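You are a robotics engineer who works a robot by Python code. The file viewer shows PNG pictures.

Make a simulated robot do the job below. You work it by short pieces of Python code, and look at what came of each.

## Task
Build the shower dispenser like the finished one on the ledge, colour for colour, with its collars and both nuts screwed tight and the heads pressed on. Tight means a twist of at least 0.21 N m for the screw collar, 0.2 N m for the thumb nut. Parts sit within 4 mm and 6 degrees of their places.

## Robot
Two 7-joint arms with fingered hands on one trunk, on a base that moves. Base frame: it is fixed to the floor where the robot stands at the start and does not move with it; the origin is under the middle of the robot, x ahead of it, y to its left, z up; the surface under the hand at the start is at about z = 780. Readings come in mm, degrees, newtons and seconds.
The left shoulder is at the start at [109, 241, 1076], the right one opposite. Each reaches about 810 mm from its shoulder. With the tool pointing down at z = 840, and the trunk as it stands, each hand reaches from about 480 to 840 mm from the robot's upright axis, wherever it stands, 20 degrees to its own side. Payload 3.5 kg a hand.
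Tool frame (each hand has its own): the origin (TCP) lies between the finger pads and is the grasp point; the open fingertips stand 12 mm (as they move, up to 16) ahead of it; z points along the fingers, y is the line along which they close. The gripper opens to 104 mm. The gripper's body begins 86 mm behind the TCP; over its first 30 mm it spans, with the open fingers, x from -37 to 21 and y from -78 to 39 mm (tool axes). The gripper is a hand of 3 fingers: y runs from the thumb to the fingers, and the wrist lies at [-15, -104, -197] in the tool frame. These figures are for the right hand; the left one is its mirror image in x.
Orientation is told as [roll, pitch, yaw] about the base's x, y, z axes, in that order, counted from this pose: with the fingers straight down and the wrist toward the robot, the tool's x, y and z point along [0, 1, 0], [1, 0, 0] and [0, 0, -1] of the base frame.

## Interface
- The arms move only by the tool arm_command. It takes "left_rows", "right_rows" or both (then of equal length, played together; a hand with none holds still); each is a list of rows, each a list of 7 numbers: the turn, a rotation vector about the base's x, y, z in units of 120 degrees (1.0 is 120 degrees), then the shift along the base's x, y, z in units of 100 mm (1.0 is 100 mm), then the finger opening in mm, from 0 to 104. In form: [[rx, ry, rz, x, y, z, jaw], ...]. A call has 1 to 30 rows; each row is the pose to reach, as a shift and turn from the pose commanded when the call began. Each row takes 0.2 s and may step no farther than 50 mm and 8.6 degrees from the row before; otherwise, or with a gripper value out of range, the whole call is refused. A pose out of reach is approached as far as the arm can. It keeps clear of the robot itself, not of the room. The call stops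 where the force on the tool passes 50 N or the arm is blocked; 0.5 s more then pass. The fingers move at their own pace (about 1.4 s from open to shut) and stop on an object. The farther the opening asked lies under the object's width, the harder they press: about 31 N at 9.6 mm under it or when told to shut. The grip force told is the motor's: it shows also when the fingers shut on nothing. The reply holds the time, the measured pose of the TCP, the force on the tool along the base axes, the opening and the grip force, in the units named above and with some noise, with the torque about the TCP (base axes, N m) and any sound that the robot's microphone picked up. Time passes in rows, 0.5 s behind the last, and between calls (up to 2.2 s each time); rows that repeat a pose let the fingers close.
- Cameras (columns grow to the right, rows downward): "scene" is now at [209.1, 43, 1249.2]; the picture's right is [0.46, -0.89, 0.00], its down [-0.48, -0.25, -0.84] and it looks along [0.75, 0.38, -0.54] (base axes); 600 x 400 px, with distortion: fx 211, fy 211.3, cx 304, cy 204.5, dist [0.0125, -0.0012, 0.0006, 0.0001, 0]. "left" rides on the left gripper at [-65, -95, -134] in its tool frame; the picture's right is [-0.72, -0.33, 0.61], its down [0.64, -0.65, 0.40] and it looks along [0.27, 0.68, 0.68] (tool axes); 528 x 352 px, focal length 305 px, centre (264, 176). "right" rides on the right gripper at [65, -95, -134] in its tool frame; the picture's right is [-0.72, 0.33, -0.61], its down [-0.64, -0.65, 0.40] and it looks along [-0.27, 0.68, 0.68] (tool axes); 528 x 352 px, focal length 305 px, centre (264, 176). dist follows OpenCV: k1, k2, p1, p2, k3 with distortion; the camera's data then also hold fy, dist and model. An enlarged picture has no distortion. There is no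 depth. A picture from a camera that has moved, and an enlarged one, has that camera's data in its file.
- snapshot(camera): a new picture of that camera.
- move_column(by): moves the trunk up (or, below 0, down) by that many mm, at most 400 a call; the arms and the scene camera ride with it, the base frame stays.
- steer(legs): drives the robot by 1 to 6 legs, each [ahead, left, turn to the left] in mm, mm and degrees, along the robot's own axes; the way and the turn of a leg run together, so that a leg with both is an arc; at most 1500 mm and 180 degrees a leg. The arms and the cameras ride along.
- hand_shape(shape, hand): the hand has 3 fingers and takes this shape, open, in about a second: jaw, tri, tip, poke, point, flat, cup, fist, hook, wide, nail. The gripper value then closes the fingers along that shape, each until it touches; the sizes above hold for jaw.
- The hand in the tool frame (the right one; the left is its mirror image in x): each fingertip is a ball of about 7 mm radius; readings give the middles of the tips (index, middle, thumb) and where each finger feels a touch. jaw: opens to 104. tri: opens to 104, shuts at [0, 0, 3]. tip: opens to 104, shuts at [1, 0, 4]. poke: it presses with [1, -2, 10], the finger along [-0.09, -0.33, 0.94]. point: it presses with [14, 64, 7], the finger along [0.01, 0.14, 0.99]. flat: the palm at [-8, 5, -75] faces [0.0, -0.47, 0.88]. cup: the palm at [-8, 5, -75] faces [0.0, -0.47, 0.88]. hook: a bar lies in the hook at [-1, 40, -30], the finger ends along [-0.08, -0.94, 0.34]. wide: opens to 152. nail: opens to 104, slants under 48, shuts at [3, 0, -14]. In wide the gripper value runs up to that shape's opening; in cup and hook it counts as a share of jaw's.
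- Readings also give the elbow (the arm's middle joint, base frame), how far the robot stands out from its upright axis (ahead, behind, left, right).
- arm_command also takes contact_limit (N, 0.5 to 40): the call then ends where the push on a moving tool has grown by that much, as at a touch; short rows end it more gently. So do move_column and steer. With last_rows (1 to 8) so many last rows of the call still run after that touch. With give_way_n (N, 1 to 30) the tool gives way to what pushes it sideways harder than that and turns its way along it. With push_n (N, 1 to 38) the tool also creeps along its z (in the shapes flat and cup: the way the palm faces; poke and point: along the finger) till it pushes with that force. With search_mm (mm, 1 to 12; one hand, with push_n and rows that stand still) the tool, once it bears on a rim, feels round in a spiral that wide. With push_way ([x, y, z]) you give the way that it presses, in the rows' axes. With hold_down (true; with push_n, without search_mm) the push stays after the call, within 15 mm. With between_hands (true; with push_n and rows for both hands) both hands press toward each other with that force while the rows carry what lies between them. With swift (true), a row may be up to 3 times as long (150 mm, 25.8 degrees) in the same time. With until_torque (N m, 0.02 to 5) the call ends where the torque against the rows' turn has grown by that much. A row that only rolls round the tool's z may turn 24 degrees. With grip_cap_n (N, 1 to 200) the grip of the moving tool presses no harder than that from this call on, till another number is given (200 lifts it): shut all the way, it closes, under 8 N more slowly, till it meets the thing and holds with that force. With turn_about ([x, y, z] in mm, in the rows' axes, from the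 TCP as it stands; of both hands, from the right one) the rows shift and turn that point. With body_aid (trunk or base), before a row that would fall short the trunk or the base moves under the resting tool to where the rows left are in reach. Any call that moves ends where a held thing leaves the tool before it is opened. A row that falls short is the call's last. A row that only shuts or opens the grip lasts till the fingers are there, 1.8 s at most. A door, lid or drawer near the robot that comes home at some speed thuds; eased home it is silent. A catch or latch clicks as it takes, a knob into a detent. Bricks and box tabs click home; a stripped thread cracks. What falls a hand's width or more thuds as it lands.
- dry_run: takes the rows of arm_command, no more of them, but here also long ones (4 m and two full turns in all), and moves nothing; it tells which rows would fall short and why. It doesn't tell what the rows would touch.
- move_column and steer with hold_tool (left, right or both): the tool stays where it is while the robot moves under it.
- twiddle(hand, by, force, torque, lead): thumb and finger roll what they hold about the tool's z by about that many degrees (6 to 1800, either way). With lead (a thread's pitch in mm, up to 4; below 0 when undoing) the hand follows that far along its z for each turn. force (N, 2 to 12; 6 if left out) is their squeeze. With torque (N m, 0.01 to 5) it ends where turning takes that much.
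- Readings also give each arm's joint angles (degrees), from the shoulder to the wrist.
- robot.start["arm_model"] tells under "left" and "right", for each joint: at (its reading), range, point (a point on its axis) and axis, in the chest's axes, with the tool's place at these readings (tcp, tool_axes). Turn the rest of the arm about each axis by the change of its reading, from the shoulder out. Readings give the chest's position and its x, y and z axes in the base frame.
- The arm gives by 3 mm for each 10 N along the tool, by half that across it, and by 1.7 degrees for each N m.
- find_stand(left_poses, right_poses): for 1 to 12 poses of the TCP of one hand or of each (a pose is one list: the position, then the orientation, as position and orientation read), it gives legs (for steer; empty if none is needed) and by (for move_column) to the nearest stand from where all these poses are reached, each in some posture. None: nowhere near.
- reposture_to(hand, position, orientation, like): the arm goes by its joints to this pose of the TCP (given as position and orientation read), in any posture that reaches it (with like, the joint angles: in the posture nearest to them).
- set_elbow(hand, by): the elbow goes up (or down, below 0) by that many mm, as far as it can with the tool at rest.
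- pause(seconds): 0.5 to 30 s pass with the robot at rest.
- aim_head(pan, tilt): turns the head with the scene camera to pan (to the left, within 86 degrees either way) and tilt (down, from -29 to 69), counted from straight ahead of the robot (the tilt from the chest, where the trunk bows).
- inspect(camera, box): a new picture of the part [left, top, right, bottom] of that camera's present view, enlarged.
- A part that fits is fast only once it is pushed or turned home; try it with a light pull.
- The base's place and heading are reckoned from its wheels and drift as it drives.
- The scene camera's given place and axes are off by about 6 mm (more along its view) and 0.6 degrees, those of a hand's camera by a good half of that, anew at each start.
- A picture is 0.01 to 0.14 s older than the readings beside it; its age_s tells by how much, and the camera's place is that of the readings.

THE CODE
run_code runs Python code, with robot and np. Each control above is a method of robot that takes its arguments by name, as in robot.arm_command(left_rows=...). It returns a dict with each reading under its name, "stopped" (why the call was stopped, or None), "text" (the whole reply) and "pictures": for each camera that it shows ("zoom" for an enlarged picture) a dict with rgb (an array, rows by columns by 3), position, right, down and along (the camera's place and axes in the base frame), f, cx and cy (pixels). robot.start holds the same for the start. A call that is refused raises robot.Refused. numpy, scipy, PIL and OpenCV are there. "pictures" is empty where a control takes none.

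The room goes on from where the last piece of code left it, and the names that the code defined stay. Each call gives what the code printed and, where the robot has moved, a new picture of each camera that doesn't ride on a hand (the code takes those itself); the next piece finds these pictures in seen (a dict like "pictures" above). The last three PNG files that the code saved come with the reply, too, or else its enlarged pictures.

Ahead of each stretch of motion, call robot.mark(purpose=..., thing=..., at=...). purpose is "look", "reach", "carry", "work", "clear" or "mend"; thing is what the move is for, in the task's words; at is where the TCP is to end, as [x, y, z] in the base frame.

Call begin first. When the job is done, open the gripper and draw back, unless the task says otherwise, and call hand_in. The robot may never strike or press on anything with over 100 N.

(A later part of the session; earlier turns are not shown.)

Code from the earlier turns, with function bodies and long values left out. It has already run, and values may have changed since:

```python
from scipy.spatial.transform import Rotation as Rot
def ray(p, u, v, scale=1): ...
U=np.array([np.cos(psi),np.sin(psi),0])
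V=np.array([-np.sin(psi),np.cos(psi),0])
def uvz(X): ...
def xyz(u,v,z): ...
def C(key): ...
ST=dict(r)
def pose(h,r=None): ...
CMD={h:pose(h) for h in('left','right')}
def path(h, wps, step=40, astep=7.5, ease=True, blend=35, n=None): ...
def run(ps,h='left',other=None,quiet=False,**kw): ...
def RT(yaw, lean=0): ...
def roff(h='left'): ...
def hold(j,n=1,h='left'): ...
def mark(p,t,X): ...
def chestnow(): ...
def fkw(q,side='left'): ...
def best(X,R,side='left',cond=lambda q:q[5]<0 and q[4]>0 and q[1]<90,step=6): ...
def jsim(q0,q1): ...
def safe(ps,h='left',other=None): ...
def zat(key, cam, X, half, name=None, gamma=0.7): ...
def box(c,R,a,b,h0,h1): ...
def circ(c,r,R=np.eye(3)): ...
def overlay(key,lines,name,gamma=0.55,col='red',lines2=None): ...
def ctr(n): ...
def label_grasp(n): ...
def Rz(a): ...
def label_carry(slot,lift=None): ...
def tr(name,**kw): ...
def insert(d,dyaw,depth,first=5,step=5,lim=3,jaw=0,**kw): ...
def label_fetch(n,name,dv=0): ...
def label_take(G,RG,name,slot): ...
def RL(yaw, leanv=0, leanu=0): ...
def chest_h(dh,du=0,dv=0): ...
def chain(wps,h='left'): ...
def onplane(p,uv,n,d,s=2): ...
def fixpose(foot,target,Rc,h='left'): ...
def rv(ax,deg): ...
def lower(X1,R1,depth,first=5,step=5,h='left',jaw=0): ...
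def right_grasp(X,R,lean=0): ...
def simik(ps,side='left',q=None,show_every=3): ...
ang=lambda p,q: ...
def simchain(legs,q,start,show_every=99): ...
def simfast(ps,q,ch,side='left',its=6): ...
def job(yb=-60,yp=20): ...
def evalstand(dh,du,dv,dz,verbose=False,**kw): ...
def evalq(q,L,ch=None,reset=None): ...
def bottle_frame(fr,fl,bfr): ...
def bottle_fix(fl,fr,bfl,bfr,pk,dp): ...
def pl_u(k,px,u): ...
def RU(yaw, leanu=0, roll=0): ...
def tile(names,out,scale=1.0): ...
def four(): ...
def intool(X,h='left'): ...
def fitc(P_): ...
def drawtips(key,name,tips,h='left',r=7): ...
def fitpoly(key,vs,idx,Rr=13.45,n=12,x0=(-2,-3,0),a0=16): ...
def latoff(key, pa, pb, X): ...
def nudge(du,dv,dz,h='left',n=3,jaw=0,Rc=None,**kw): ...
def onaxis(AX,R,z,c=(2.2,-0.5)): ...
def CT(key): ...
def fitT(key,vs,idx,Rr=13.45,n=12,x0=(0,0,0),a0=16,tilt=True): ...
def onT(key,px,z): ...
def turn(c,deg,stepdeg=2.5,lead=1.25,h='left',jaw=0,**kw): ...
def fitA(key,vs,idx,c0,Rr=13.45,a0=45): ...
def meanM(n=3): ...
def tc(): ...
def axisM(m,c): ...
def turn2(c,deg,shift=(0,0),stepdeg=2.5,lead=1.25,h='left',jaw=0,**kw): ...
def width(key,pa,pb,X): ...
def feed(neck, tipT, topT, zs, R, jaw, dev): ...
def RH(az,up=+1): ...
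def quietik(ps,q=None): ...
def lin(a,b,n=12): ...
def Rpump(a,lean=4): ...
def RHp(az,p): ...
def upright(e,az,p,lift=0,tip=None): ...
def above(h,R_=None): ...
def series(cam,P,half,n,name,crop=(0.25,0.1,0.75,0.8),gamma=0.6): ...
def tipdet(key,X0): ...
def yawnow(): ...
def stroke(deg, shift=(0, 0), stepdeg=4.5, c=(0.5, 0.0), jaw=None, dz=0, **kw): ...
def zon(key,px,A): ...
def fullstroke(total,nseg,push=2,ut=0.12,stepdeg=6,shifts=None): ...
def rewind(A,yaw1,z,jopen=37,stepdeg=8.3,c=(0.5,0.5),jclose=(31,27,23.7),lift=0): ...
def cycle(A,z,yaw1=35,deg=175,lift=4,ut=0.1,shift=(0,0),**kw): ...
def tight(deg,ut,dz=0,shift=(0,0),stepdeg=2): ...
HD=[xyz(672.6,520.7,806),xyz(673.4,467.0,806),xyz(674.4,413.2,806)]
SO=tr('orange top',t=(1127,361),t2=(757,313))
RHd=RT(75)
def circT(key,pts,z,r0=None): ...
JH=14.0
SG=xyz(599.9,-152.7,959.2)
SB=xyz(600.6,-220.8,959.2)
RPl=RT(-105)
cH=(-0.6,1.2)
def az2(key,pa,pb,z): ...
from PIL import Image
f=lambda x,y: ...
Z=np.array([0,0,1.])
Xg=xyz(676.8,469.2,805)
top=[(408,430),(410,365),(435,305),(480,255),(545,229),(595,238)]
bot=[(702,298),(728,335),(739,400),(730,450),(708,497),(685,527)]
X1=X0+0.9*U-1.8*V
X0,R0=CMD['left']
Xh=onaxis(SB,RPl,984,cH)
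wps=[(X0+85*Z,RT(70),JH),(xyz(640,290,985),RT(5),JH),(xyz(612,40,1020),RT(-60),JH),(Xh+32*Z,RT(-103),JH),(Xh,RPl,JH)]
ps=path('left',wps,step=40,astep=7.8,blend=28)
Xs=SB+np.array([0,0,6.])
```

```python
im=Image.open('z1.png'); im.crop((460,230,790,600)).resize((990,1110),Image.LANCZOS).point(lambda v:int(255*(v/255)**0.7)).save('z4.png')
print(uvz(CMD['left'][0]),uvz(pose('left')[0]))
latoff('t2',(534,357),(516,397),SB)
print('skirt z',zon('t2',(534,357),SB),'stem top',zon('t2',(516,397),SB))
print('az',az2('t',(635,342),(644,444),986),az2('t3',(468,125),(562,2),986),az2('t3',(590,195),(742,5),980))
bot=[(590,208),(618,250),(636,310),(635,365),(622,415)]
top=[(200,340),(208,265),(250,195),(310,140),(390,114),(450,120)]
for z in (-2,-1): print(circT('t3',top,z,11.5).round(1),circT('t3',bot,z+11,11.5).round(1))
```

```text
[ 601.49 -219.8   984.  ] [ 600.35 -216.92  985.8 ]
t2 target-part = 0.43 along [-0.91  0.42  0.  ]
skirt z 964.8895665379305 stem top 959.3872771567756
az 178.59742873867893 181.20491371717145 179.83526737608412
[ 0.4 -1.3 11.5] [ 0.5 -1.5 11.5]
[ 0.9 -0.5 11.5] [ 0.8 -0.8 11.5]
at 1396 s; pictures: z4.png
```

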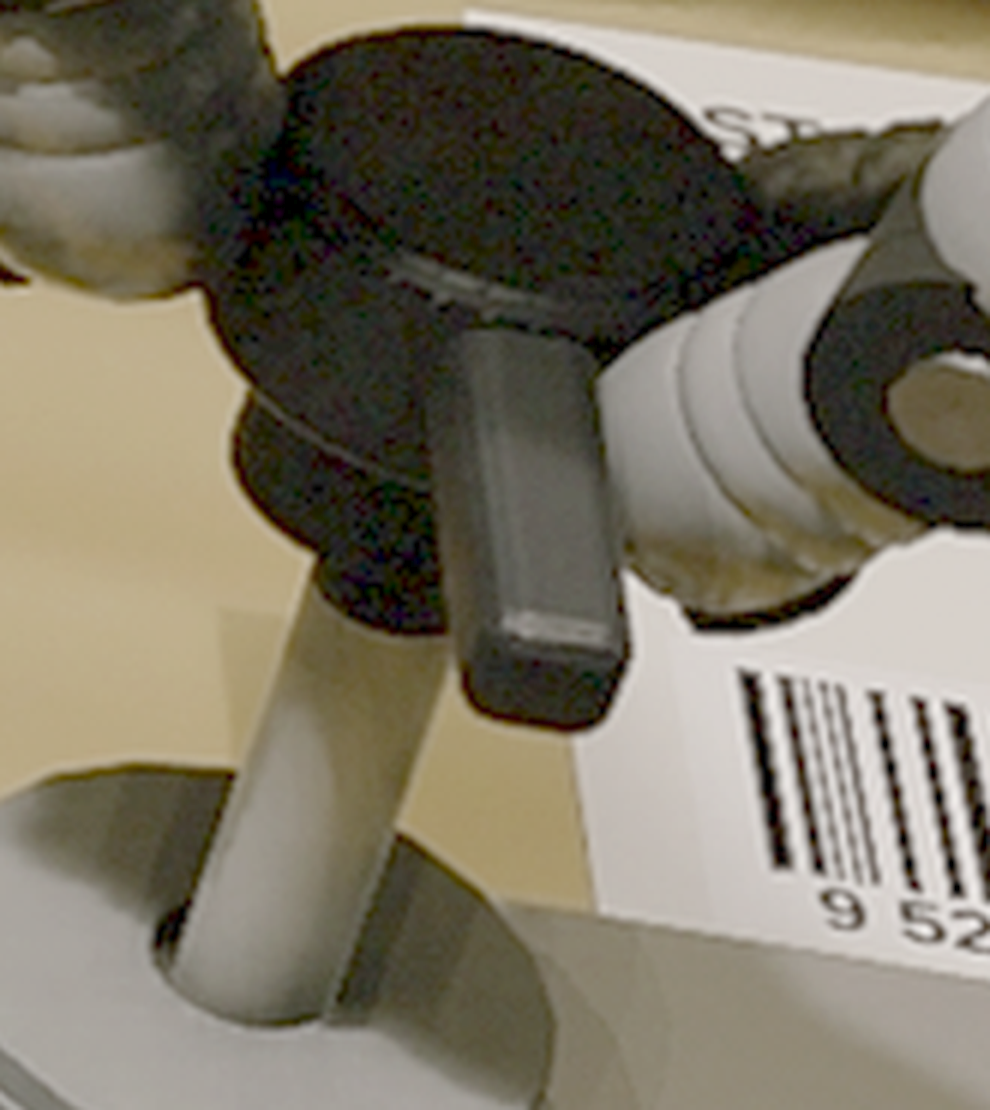

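```python
f=lambda x,y:(460+x/3,230+y/3)
print('blue left edges'); a=latoff('t',f(236,430),f(308,585),SB)
print('stem width'); latoff('t',f(308,585),f(446,655),SB)
print('green left edges'); latoff('t',(90,385),(105.5,425),SG)
print('green skirt width'); latoff('t',(90,385),(186,405),SG)
print('t2 skirt width'); latoff('t2',(470,332),(597,380),SB); print('t2 stem width'); latoff('t2',(482,388),(547,410),SB)
print('t2 left'); latoff('t2',(470,332),(482,388),SB); print('t2 right'); latoff('t2',(597,380),(547,410),SB)
```

```text
blue left edges
t target-part = -5.58 along [0.24 0.97 0.  ]
stem width
t target-part = -7.27 along [0.26 0.96 0.  ]
green left edges
t target-part = -3.6 along [0.04 1.   0.  ]
green skirt width
t target-part = -15.45 along [0.08 1.   0.  ]
t2 skirt width
t2 target-part = -15.38 along [-0.9   0.43  0.  ]
t2 stem width
t2 target-part = -7.8 along [-0.9   0.43  0.  ]
t2 left
t2 target-part = -3.33 along [-0.91  0.41  0.  ]
t2 right
t2 target-part = 4.26 along [-0.9   0.43  0.  ]
at 1396 s; pictures: none, as the robot has not moved
```

```python
X0,R0=CMD['left']
Xt=X0-0.8*U+0.0*V-3.2*Z
run(safe(path('left',[(Xt,R0,JH)],n=3,ease=False)),contact_limit=2.5)
print(uvz(CMD['left'][0]),uvz(pose('left')[0]))
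Xs=SB+np.array([0,0,6.])
zat('t','scene',Xs,26,'z1.png',0.55); zat('t2','right',Xs,26,'z2.png',0.55)
im=Image.open('z1.png'); im.crop((460,230,790,600)).resize((990,1110),Image.LANCZOS).point(lambda v:int(255*(v/255)**0.7)).save('z4.png')
```

```text
t 1398.5 left uvz [ 599.3 -219.2  981.2] rpy [0.0, 0.0, -88.9] F [ 0.1 -0.5  0.1] M [-0.   -0.05  0.02] gap 18.6 grip 9.8 stop: None
    left_touch: [[-5.4, 11.6, 4.5], [6.8, 13.0, 3.4], [0.2, -10.2, 3.3]]
    left joints allow a turn about the tool's z of: [60.0, -200.0]
[ 600.69 -219.8   980.8 ] [ 599.26 -219.2   981.2 ]
at 1399 s; pictures: scene, z1.png, z2.png, z4.png
```

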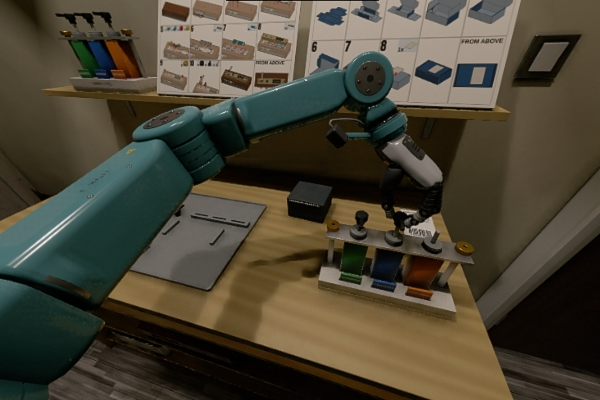

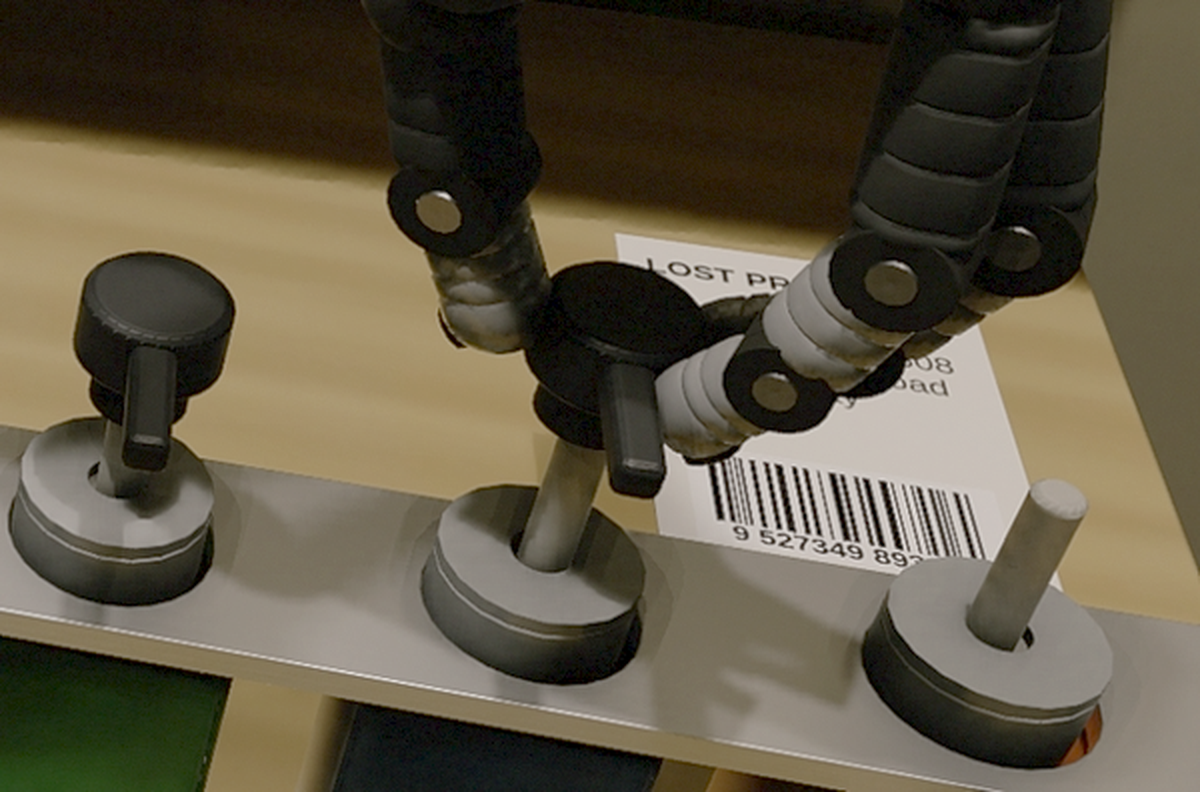

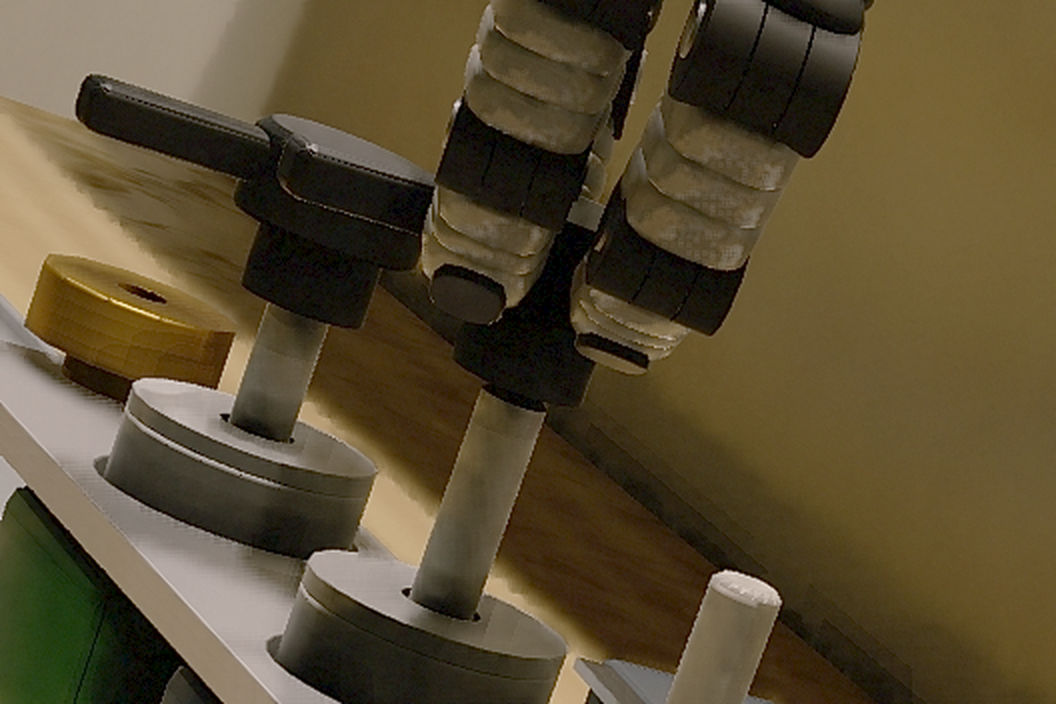

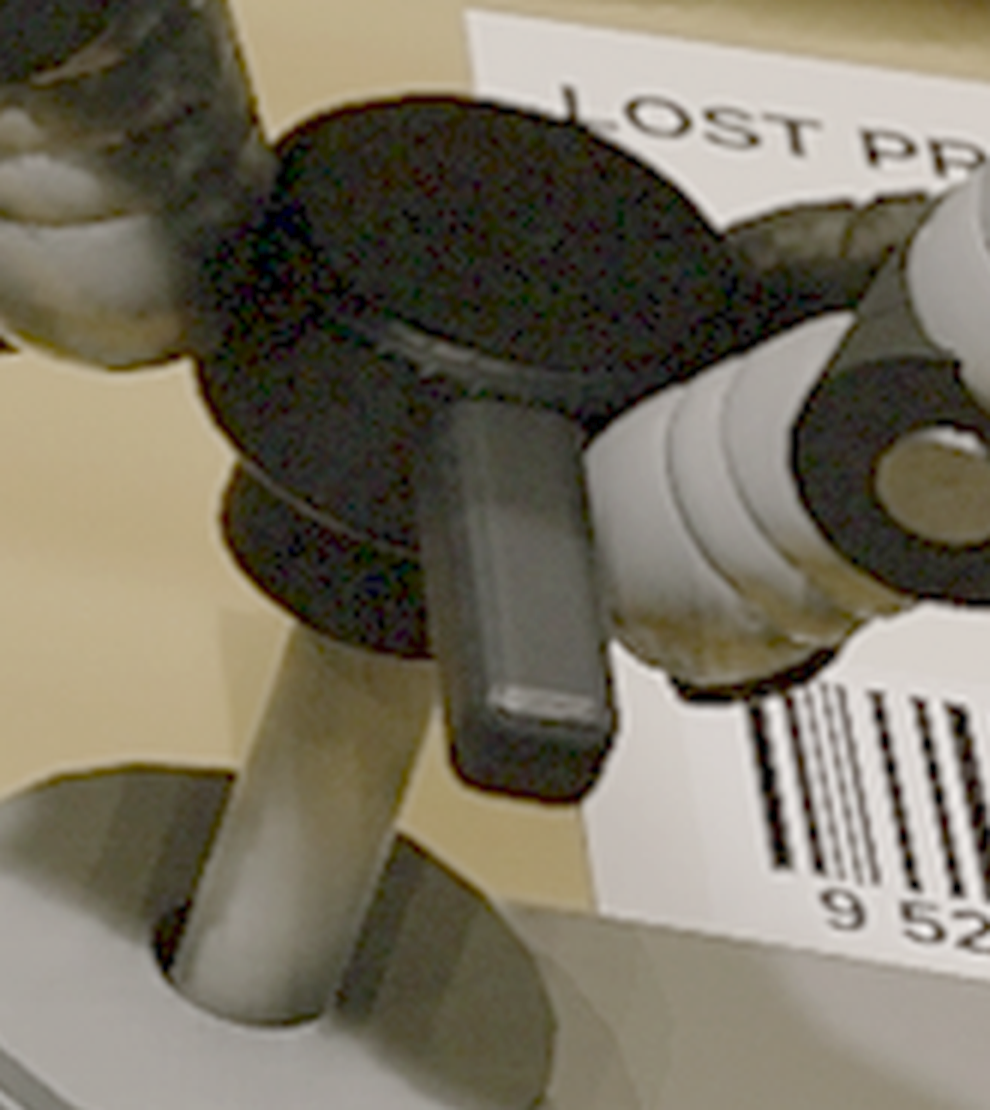

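```python
a,n1=latoff('t',f(224,498),f(293,630),SB)
b1,n2=latoff('t2',(455,355),(482,388),SB); b2,_=latoff('t2',(582,404),(547,410),SB)
d=np.linalg.solve(np.array([n1,n2]),[a+3.9,(b1+b2)/2]); print(d)
```

```text
t target-part = -5.13 along [0.24 0.97 0.  ]
t2 target-part = -4.08 along [-0.91  0.41  0.  ]
t2 target-part = 3.55 along [-0.9   0.43  0.  ]
[-0.26 -1.21]
at 1399 s; pictures: none, as the robot has not moved
```

```python
X0,R0=CMD['left']
mark('work','head',X0+[0,0,-12.5])
dl=-1.0*V+0.2*U
ps=[(X0+dl*min(1,k/1.)-Z*dz,R0,JH) for k,dz in zip(range(1,10),(0.3,1.0,2,3,4,5,6,7,8))]
run(safe(ps),contact_limit=3)
Xs=SB+np.array([0,0,6.])
zat('t','scene',Xs,26,'z1.png',0.55); zat('t2','right',Xs,26,'z2.png',0.55)
im=Image.open('z1.png'); im.crop((460,230,790,600)).resize((990,1110),Image.LANCZOS).point(lambda v:int(255*(v/255)**0.7)).save('z4.png')
```

```text
t 1401.8 left uvz [ 598.8 -220.3  978.1] rpy [0.0, 0.0, -88.8] F [-0.2  0.4  0. ] M [ 0.02  0.01 -0.03] gap 18.3 grip 10.2 stop: stopped in row 9 (left hand): the force on the tool changed by as much as was asked; the commanded pose now lies on the row's line, as far along as the tool got
    left_touch: [[-5.0, 10.9, 4.6], [7.0, 13.2, 3.4], [-0.4, -10.3, 2.9]]
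    left joints allow a turn about the tool's z of: [60.0, -200.0]
    stopped in row 9 (left hand): the force on the tool changed by as much as was asked; the commanded pose now lies on the row's line, as far along as the tool got
at 1403 s; pictures: scene, z1.png, z2.png, z4.png
```

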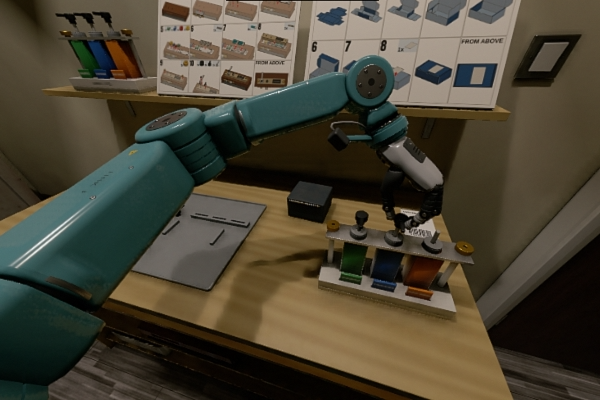

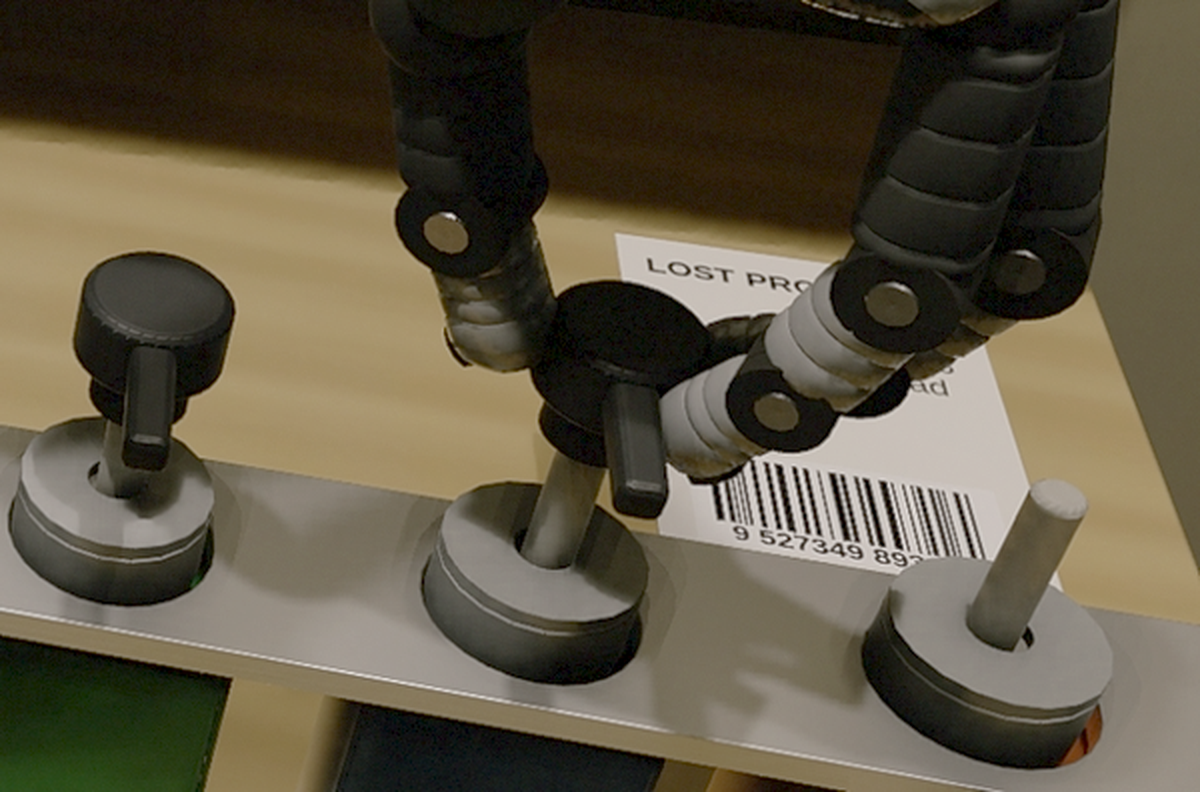

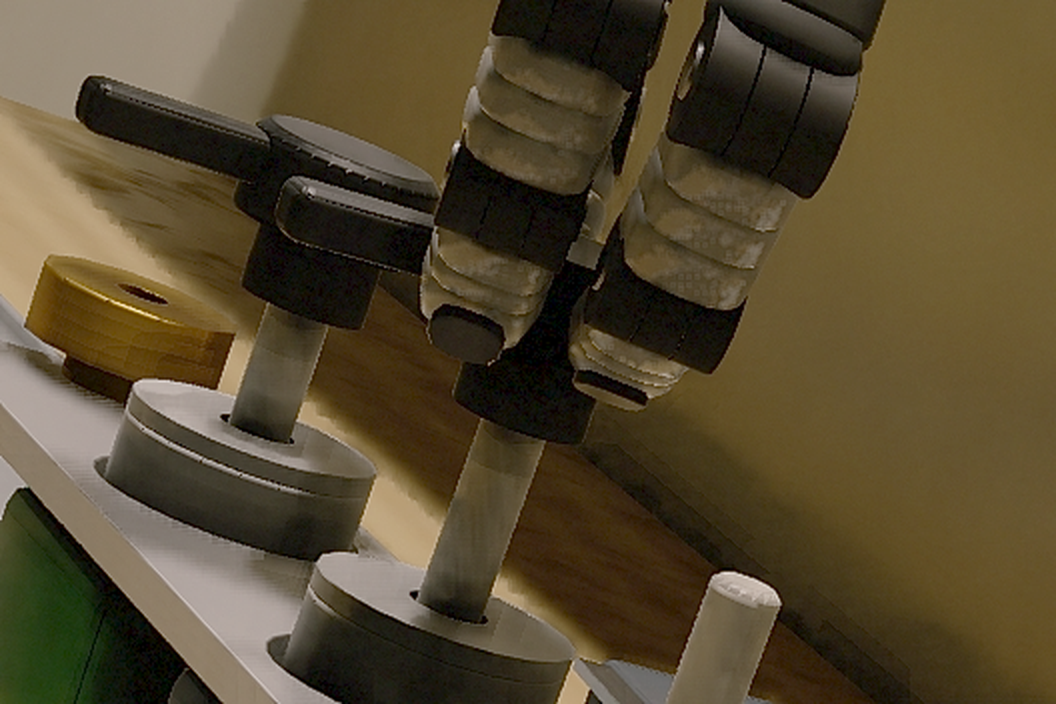

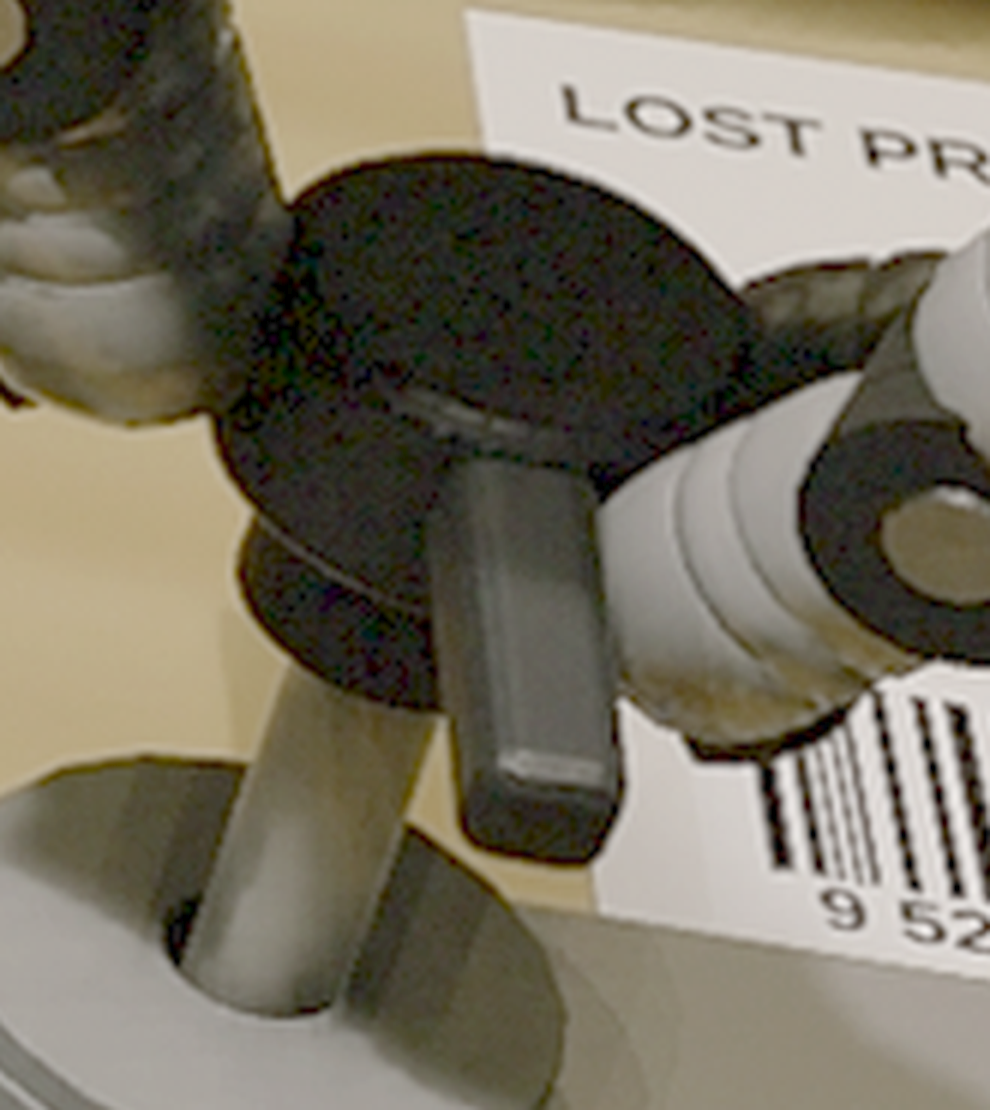

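```python
az=az2('t',f(528,468),f(548,765),977.5); print('az',az,'skirt',zon('t2',(520,420),SB))
assert abs(az-181)<3
r=run(safe(hold(JH,15)),push_n=17,grip_cap_n=20)
Xs=SB+np.array([0,0,0.])
zat('t','scene',Xs,26,'z1.png',0.55); zat('t2','right',Xs,26,'z2.png',0.55)
```

```text
az 177.91920983609762 skirt 956.8890927334503
Traceback (most recent call last):
  File "code315", line 2, in <module>
    assert abs(az-181)<3
           ^^^^^^^^^^^^^
AssertionError
at 1403 s; pictures: none, as the robot has not moved
```

```python
Xp=SB+np.array([0,0,16.])-18*U
zat('t3','left',Xp,32,'z3.png',0.5)
```

```text
at 1405 s; pictures: z3.png
```

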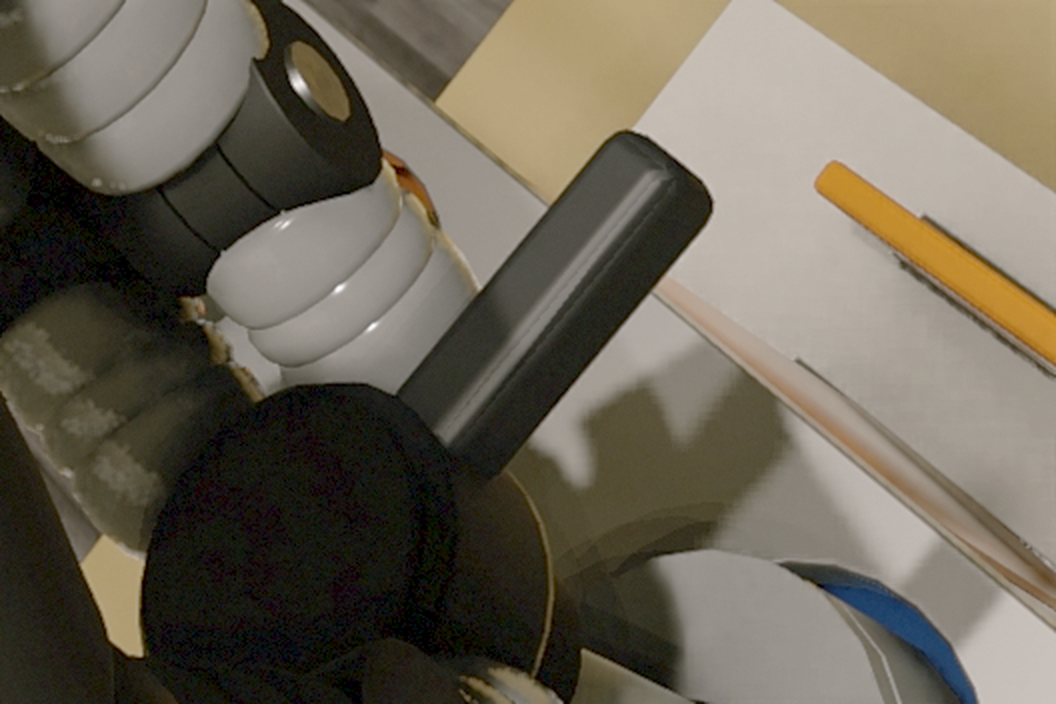

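```python
print('hand: upper edge',az2('t3',(398,394),(604,144),977),'dashed',az2('t3',(450,447),(670,183),977),'lower',az2('t3',(505,466),(708,222),971))
print('plate edge hand',az2('t3',(655,293),(1050,640),920))
# direction of the spout as the meet of the planes seen by two cameras
def pl(key,a,b):
    o,d1=ray(C(key),*a,2); _,d2=ray(C(key),*b,2); n=np.cross(d1,d2); return n/np.linalg.norm(n)
ns=[pl('t3',(450,447),(670,183)),pl('t',f(528,468),f(548,765)),pl('t2',(295,177),(432,214))]
d=uvz(np.linalg.svd(np.array(ns))[2][-1]); d=d*-np.sign(d[0]); print(d, np.degrees(np.arctan2(d[1],d[0]))%360, np.degrees(np.arcsin(d[2])))
d=np.linalg.svd(np.array(ns))[2][-1]; print(np.degrees(np.array(ns)@d), np.degrees(np.arctan2(d@V,d@U))%180+0, np.degrees(np.arcsin(d[2])))
print('green', az2('t',(152,350),(147,442),969.5))
```

```text
hand: upper edge 178.40297587472324 dashed 178.18577516200222 lower 178.37342741310968
plate edge hand 89.5323832938216
[-1.    0.01 -0.06] 179.68620567493903 -3.2745521987207065
[ 0.83 -0.74 -0.3 ] 179.68620567493903 -3.2745521987207065
green 181.73839908436025
at 1405 s; pictures: none, as the robot has not moved
```

```python
X0,R0=CMD['left']; R1=Rot.from_euler('z',2.0,degrees=True).as_matrix()@R0
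ps=[(X0,R1,JH)]*15
r=run(safe(ps),push_n=17,grip_cap_n=20)
Xs=SB+np.array([0,0,0.])
zat('t','scene',Xs,26,'z1.png',0.55); zat('t2','right',Xs,26,'z2.png',0.55); zat('t3','left',SB+8*Z-18*U,32,'z3.png',0.5)
```

```text
t 1410.0 left uvz [ 599.5 -220.5  967.9] rpy [0.4, -0.4, -86.8] F [-1.   1.6 16.6] M [-0.02 -0.    0.01] gap 19.9 grip 17.9 stop: None
    left_mean force: [-1.21, 1.79, 13.68]
    left_touch: [[-5.7, 9.8, 3.0], [7.6, 11.9, 2.0], [0.3, -9.9, 2.3]]
    right_mean force: [0.08, 0.05, 0.07]
    left joints allow a turn about the tool's z of: [60.0, -200.0]
    heard: snap
at 1412 s; pictures: scene, z1.png, z2.png, z3.png
```

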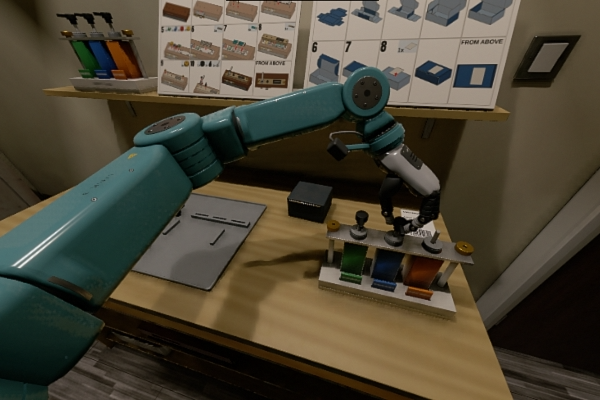

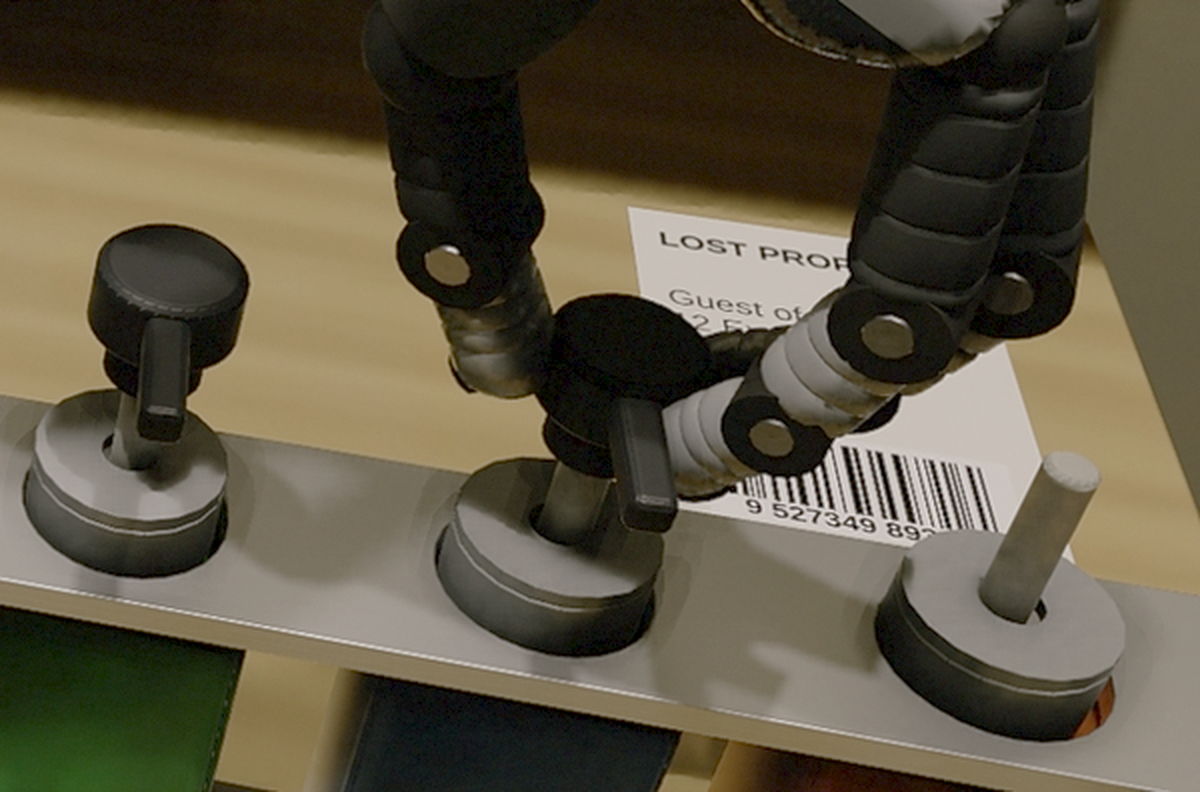

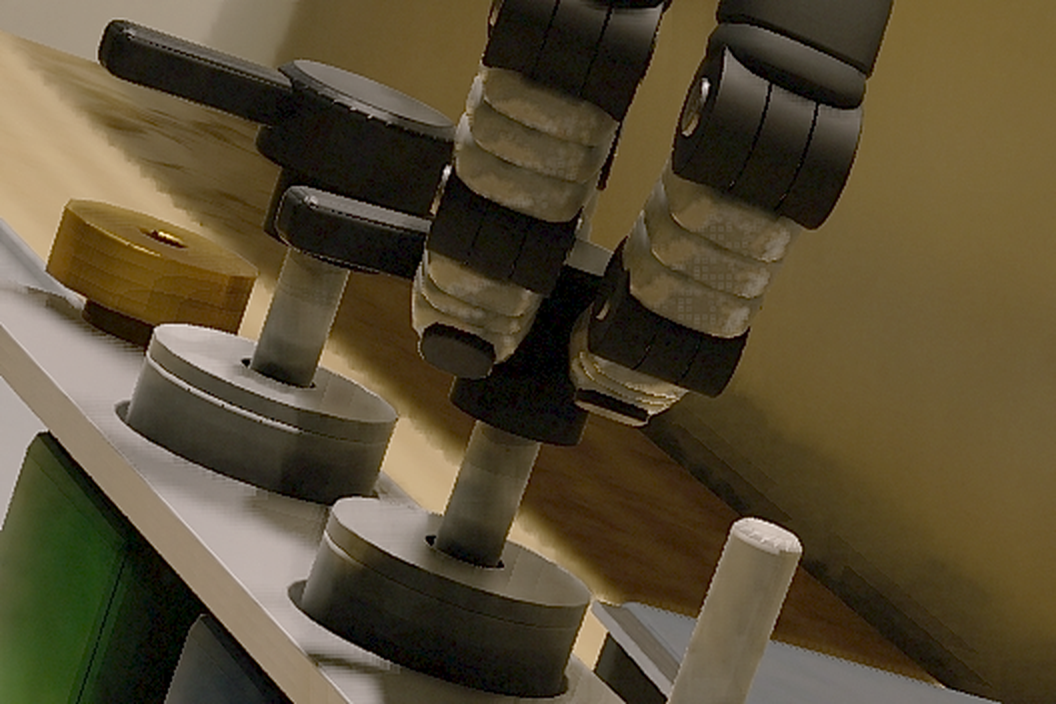

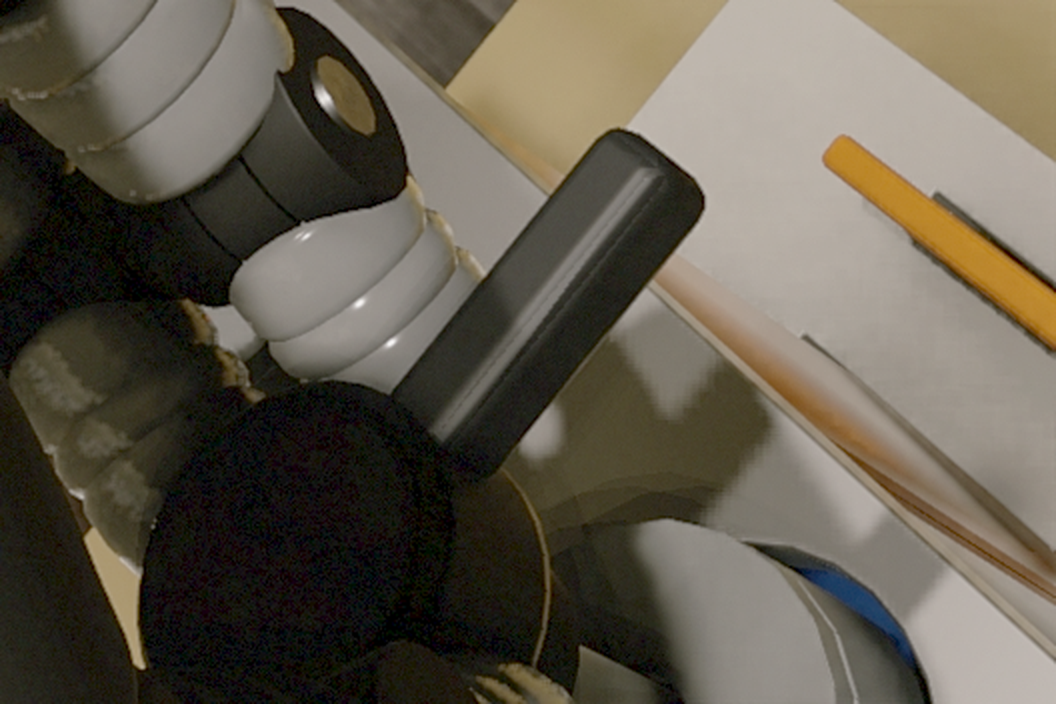

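```python
print('skirt bottom',zon('t2',(516,421),SB),'collar top',zon('t2',(465,552),SB))
print('az hand',az2('t3',(392,394),(598,140),969.5),az2('t3',(500,466),(700,222),964),'plate',az2('t3',(650,285),(1050,660),920),'scene',az2('t',(642,402),(651,500),969.5))
X0,R0=CMD['left']
mark('clear','head',X0+44*Z)
ps=[(X0+4*Z,R0,JH),(X0+8*Z,R0,JH),(X0+8.5*Z,R0,21),(X0+8.5*Z,R0,27),(X0+9*Z,R0,34),(X0+15*Z,R0,36),(X0+30*Z,R0,36),(X0+53*Z,R0,36)]
run(safe(ps),grip_cap_n=10)
CMD['left']=pose('left')
assert CMD['left'][0][2]>1003
XH2=xyz(676.8,415.0,829)
wps=[(xyz(606,-110,1024),RT(-92),35),(xyz(612,40,1022),RT(-58),34),(xyz(640,260,975),RT(5),32),(XH2+[0,0,62],RT(70),32),(XH2,RHd,32)]
psT=path('left',wps,step=42,astep=8); print(len(psT))
mark('reach','head',XH2-24*Z)
run(safe(psT))
zat('t3','left',HD[2]+3*V+3*U,40,'z3.png',0.5); zat('t','scene',SB,26,'z1.png',0.55); zat('t2','right',SB,26,'z2.png',0.55)
```

```text
skirt bottom 950.5669211966164 collar top 932.4976110470034
az hand 180.7076570329876 180.65446977263926 plate 90.13153356207143 scene 178.91308581771037
t 1414.5 left uvz [ 599.3 -220.2 1010.4] rpy [0.0, 0.0, -87.0] F [-0.1  0.   0. ] M [-0.03  0.03 -0.02] gap 36.3 grip 0.1 stop: None
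    left joints allow a turn about the tool's z of: [50.0, -190.0]
27
t 1420.4 left uvz [678.2 415.7 829.1] rpy [-0.2, 0.3, 91.7] F [-0.1  0.6  0.6] M [ 0.02 -0.05 -0.03] gap 30.0 grip 0.1 stop: None
    left joints allow a turn about the tool's z of: [120.0, -50.0]
at 1422 s; pictures: scene, z3.png, z1.png, z2.png
```

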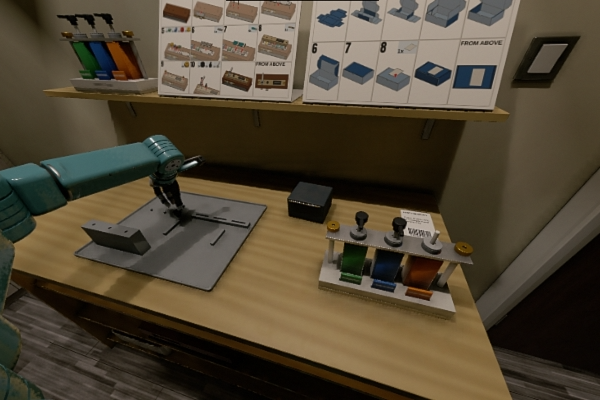

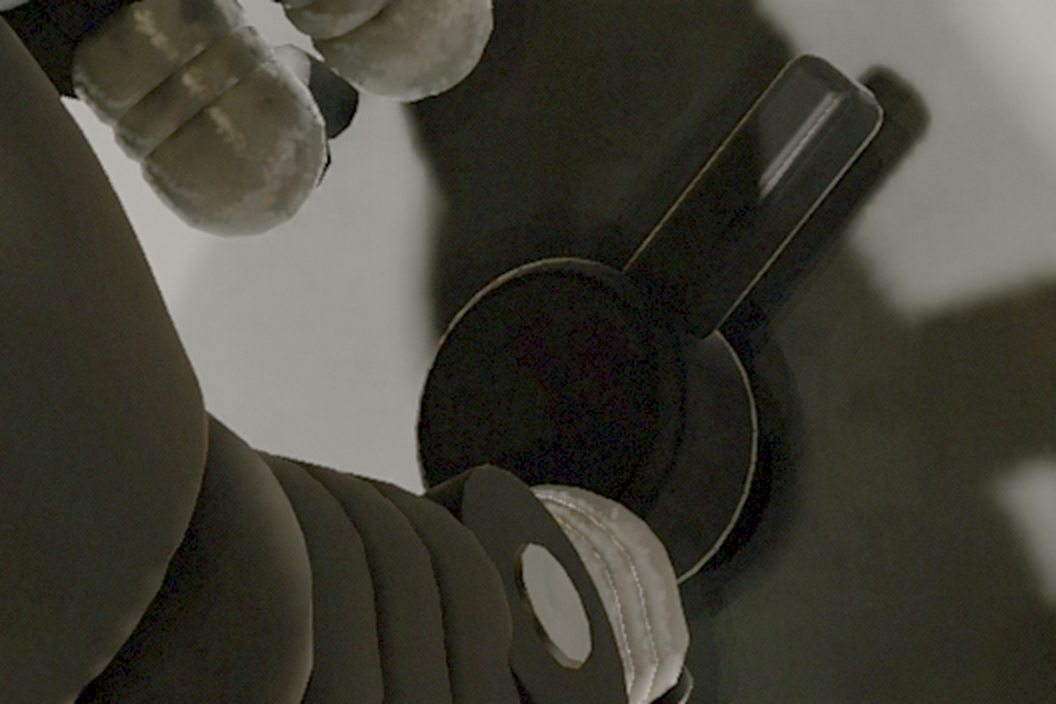

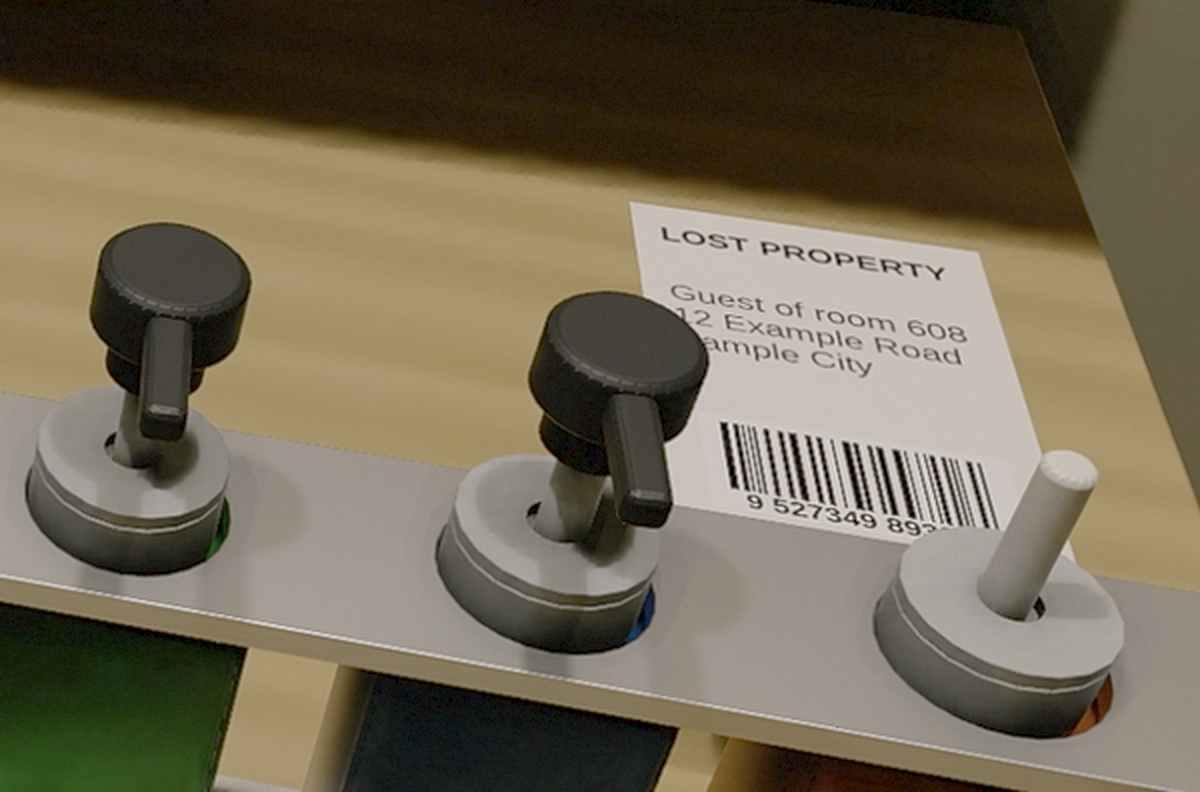

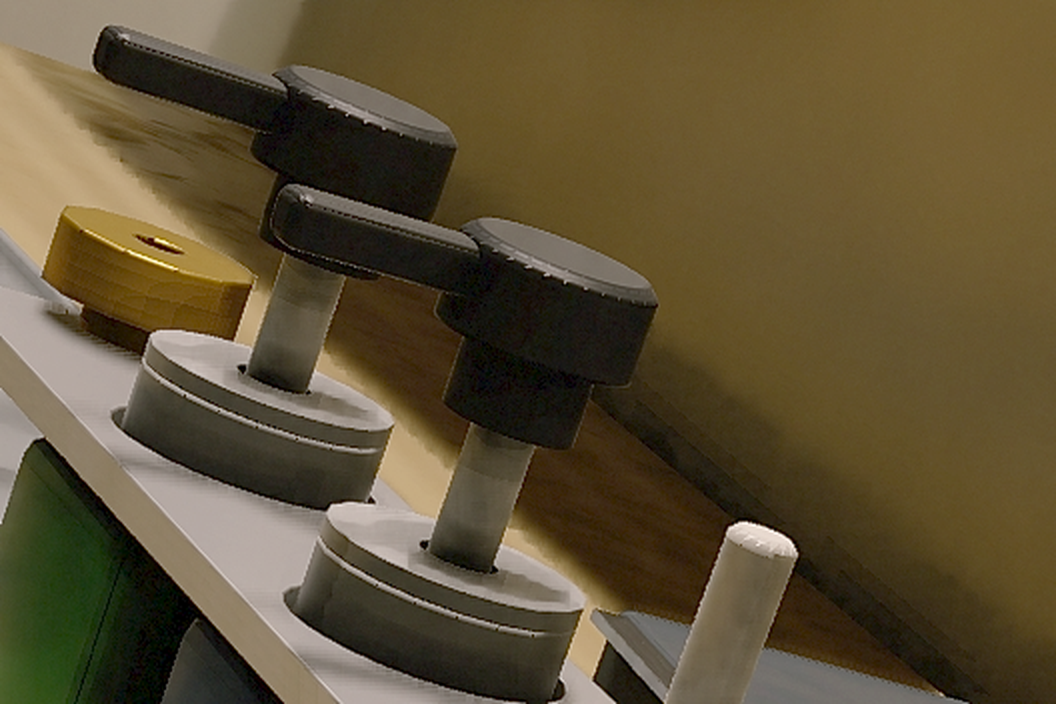

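```python
top=[(419,440),(425,385),(448,330),(495,282),(550,259),(600,264)]
bot=[(718,332),(743,372),(756,430),(748,490),(720,545),(682,582)]
zt=pose('left')[0][2]-806
for z in (zt-1,zt): print(z,circT('t3',top,z,11.5).round(1),circT('t3',top,z).round(1),circT('t3',bot,z+11,11.5).round(1),circT('t3',bot,z+11).round(1))
print('spout az',az2('t3',(624,270),(790,63),805),az2('t3',(718,328),(882,125),799))
print(uvz(CMD['left'][0]),uvz(pose('left')[0]))
S3=tr('orange stem',t=(1069,472),t2=(761,540))
print(uvz(SO)); tr('blue head top',t=(625,340),t2=(565,254)); tr('green head top',t=(174,265),t2=(369,100))
print('az blue',az2('t',(632,398),(646,496),969.5),'green',az2('t',(170,320),(162,412),969.5))
```

```text
22.100000000000023 [ 1.2 -3.7 11.5] [ 1.2 -3.6 11.4] [ 1.3 -4.1 11.5] [ 1.7 -3.8 11.9]
23.100000000000023 [ 1.6 -3.  11.5] [ 1.6 -3.  11.5] [ 1.6 -3.6 11.5] [ 2.  -3.3 12. ]
spout az 0.5675559124567197 0.5426562742442537
[676.8 415.  829. ] [678.22 415.65 829.1 ]
orange stem [ 601.65 -287.27  959.2 ] [0.4, 0.4]
[ 601.35 -286.77  959.74]
blue head top [ 600.29 -221.15  971.91] [0.6, 0.6]
green head top [ 599.74 -153.47  972.33] [0.3, 0.3]
az blue 181.0115224092831 green 180.52155243595408
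at 1422 s; pictures: none, as the robot has not moved
```

```python
Xg=xyz(676.7,414.3,805.3)
run(safe(path('left',[(Xg+[0,0,13],RHd,32),(Xg,RHd,32)],step=9,blend=5)),contact_limit=4)
assert not ST['stopped']
e=xyz(676.6,414.3,0)-pose('left')[0]; e[2]=0; print('rest',uvz(e)); assert np.linalg.norm(e)<3
X0,R0=CMD['left']; X1=X0+0.7*e
run(safe([(X0+0.6*(X1-X0),R0,29),(X1,R0,26),(X1,R0,21),(X1,R0,17.5),(X1,R0,JH),(X1,R0,JH)]),grip_cap_n=10)
zat('t3','left',Xg,40,'z3.png',0.5)
```

```text
t 1425.7 left uvz [678.5 415.4 804.1] rpy [-0.2, 0.3, 91.7] F [-0.5  0.2  0. ] M [ 0.02 -0.04  0.  ] gap 30.0 grip 0.1 stop: None
    left joints allow a turn about the tool's z of: [120.0, -50.0]
rest [-1.85 -1.08  0.  ]
t 1427.4 left uvz [676.6 414.3 804. ] rpy [-0.2, 0.3, 91.7] F [ 0.5 -0.1  0.4] M [-0.01 -0.04  0.  ] gap 20.1 grip 9.9 stop: None
    left_mean force: [0.07, -0.26, 0.23]
    left_touch: [[-5.4, 12.4, 3.9], [5.8, 12.1, 3.0], [-0.4, -9.7, 1.9]]
    right_mean force: [-0.08, 0.12, 0.13]
    left joints allow a turn about the tool's z of: [120.0, -60.0]
at 1428 s; pictures: scene, z3.png
```

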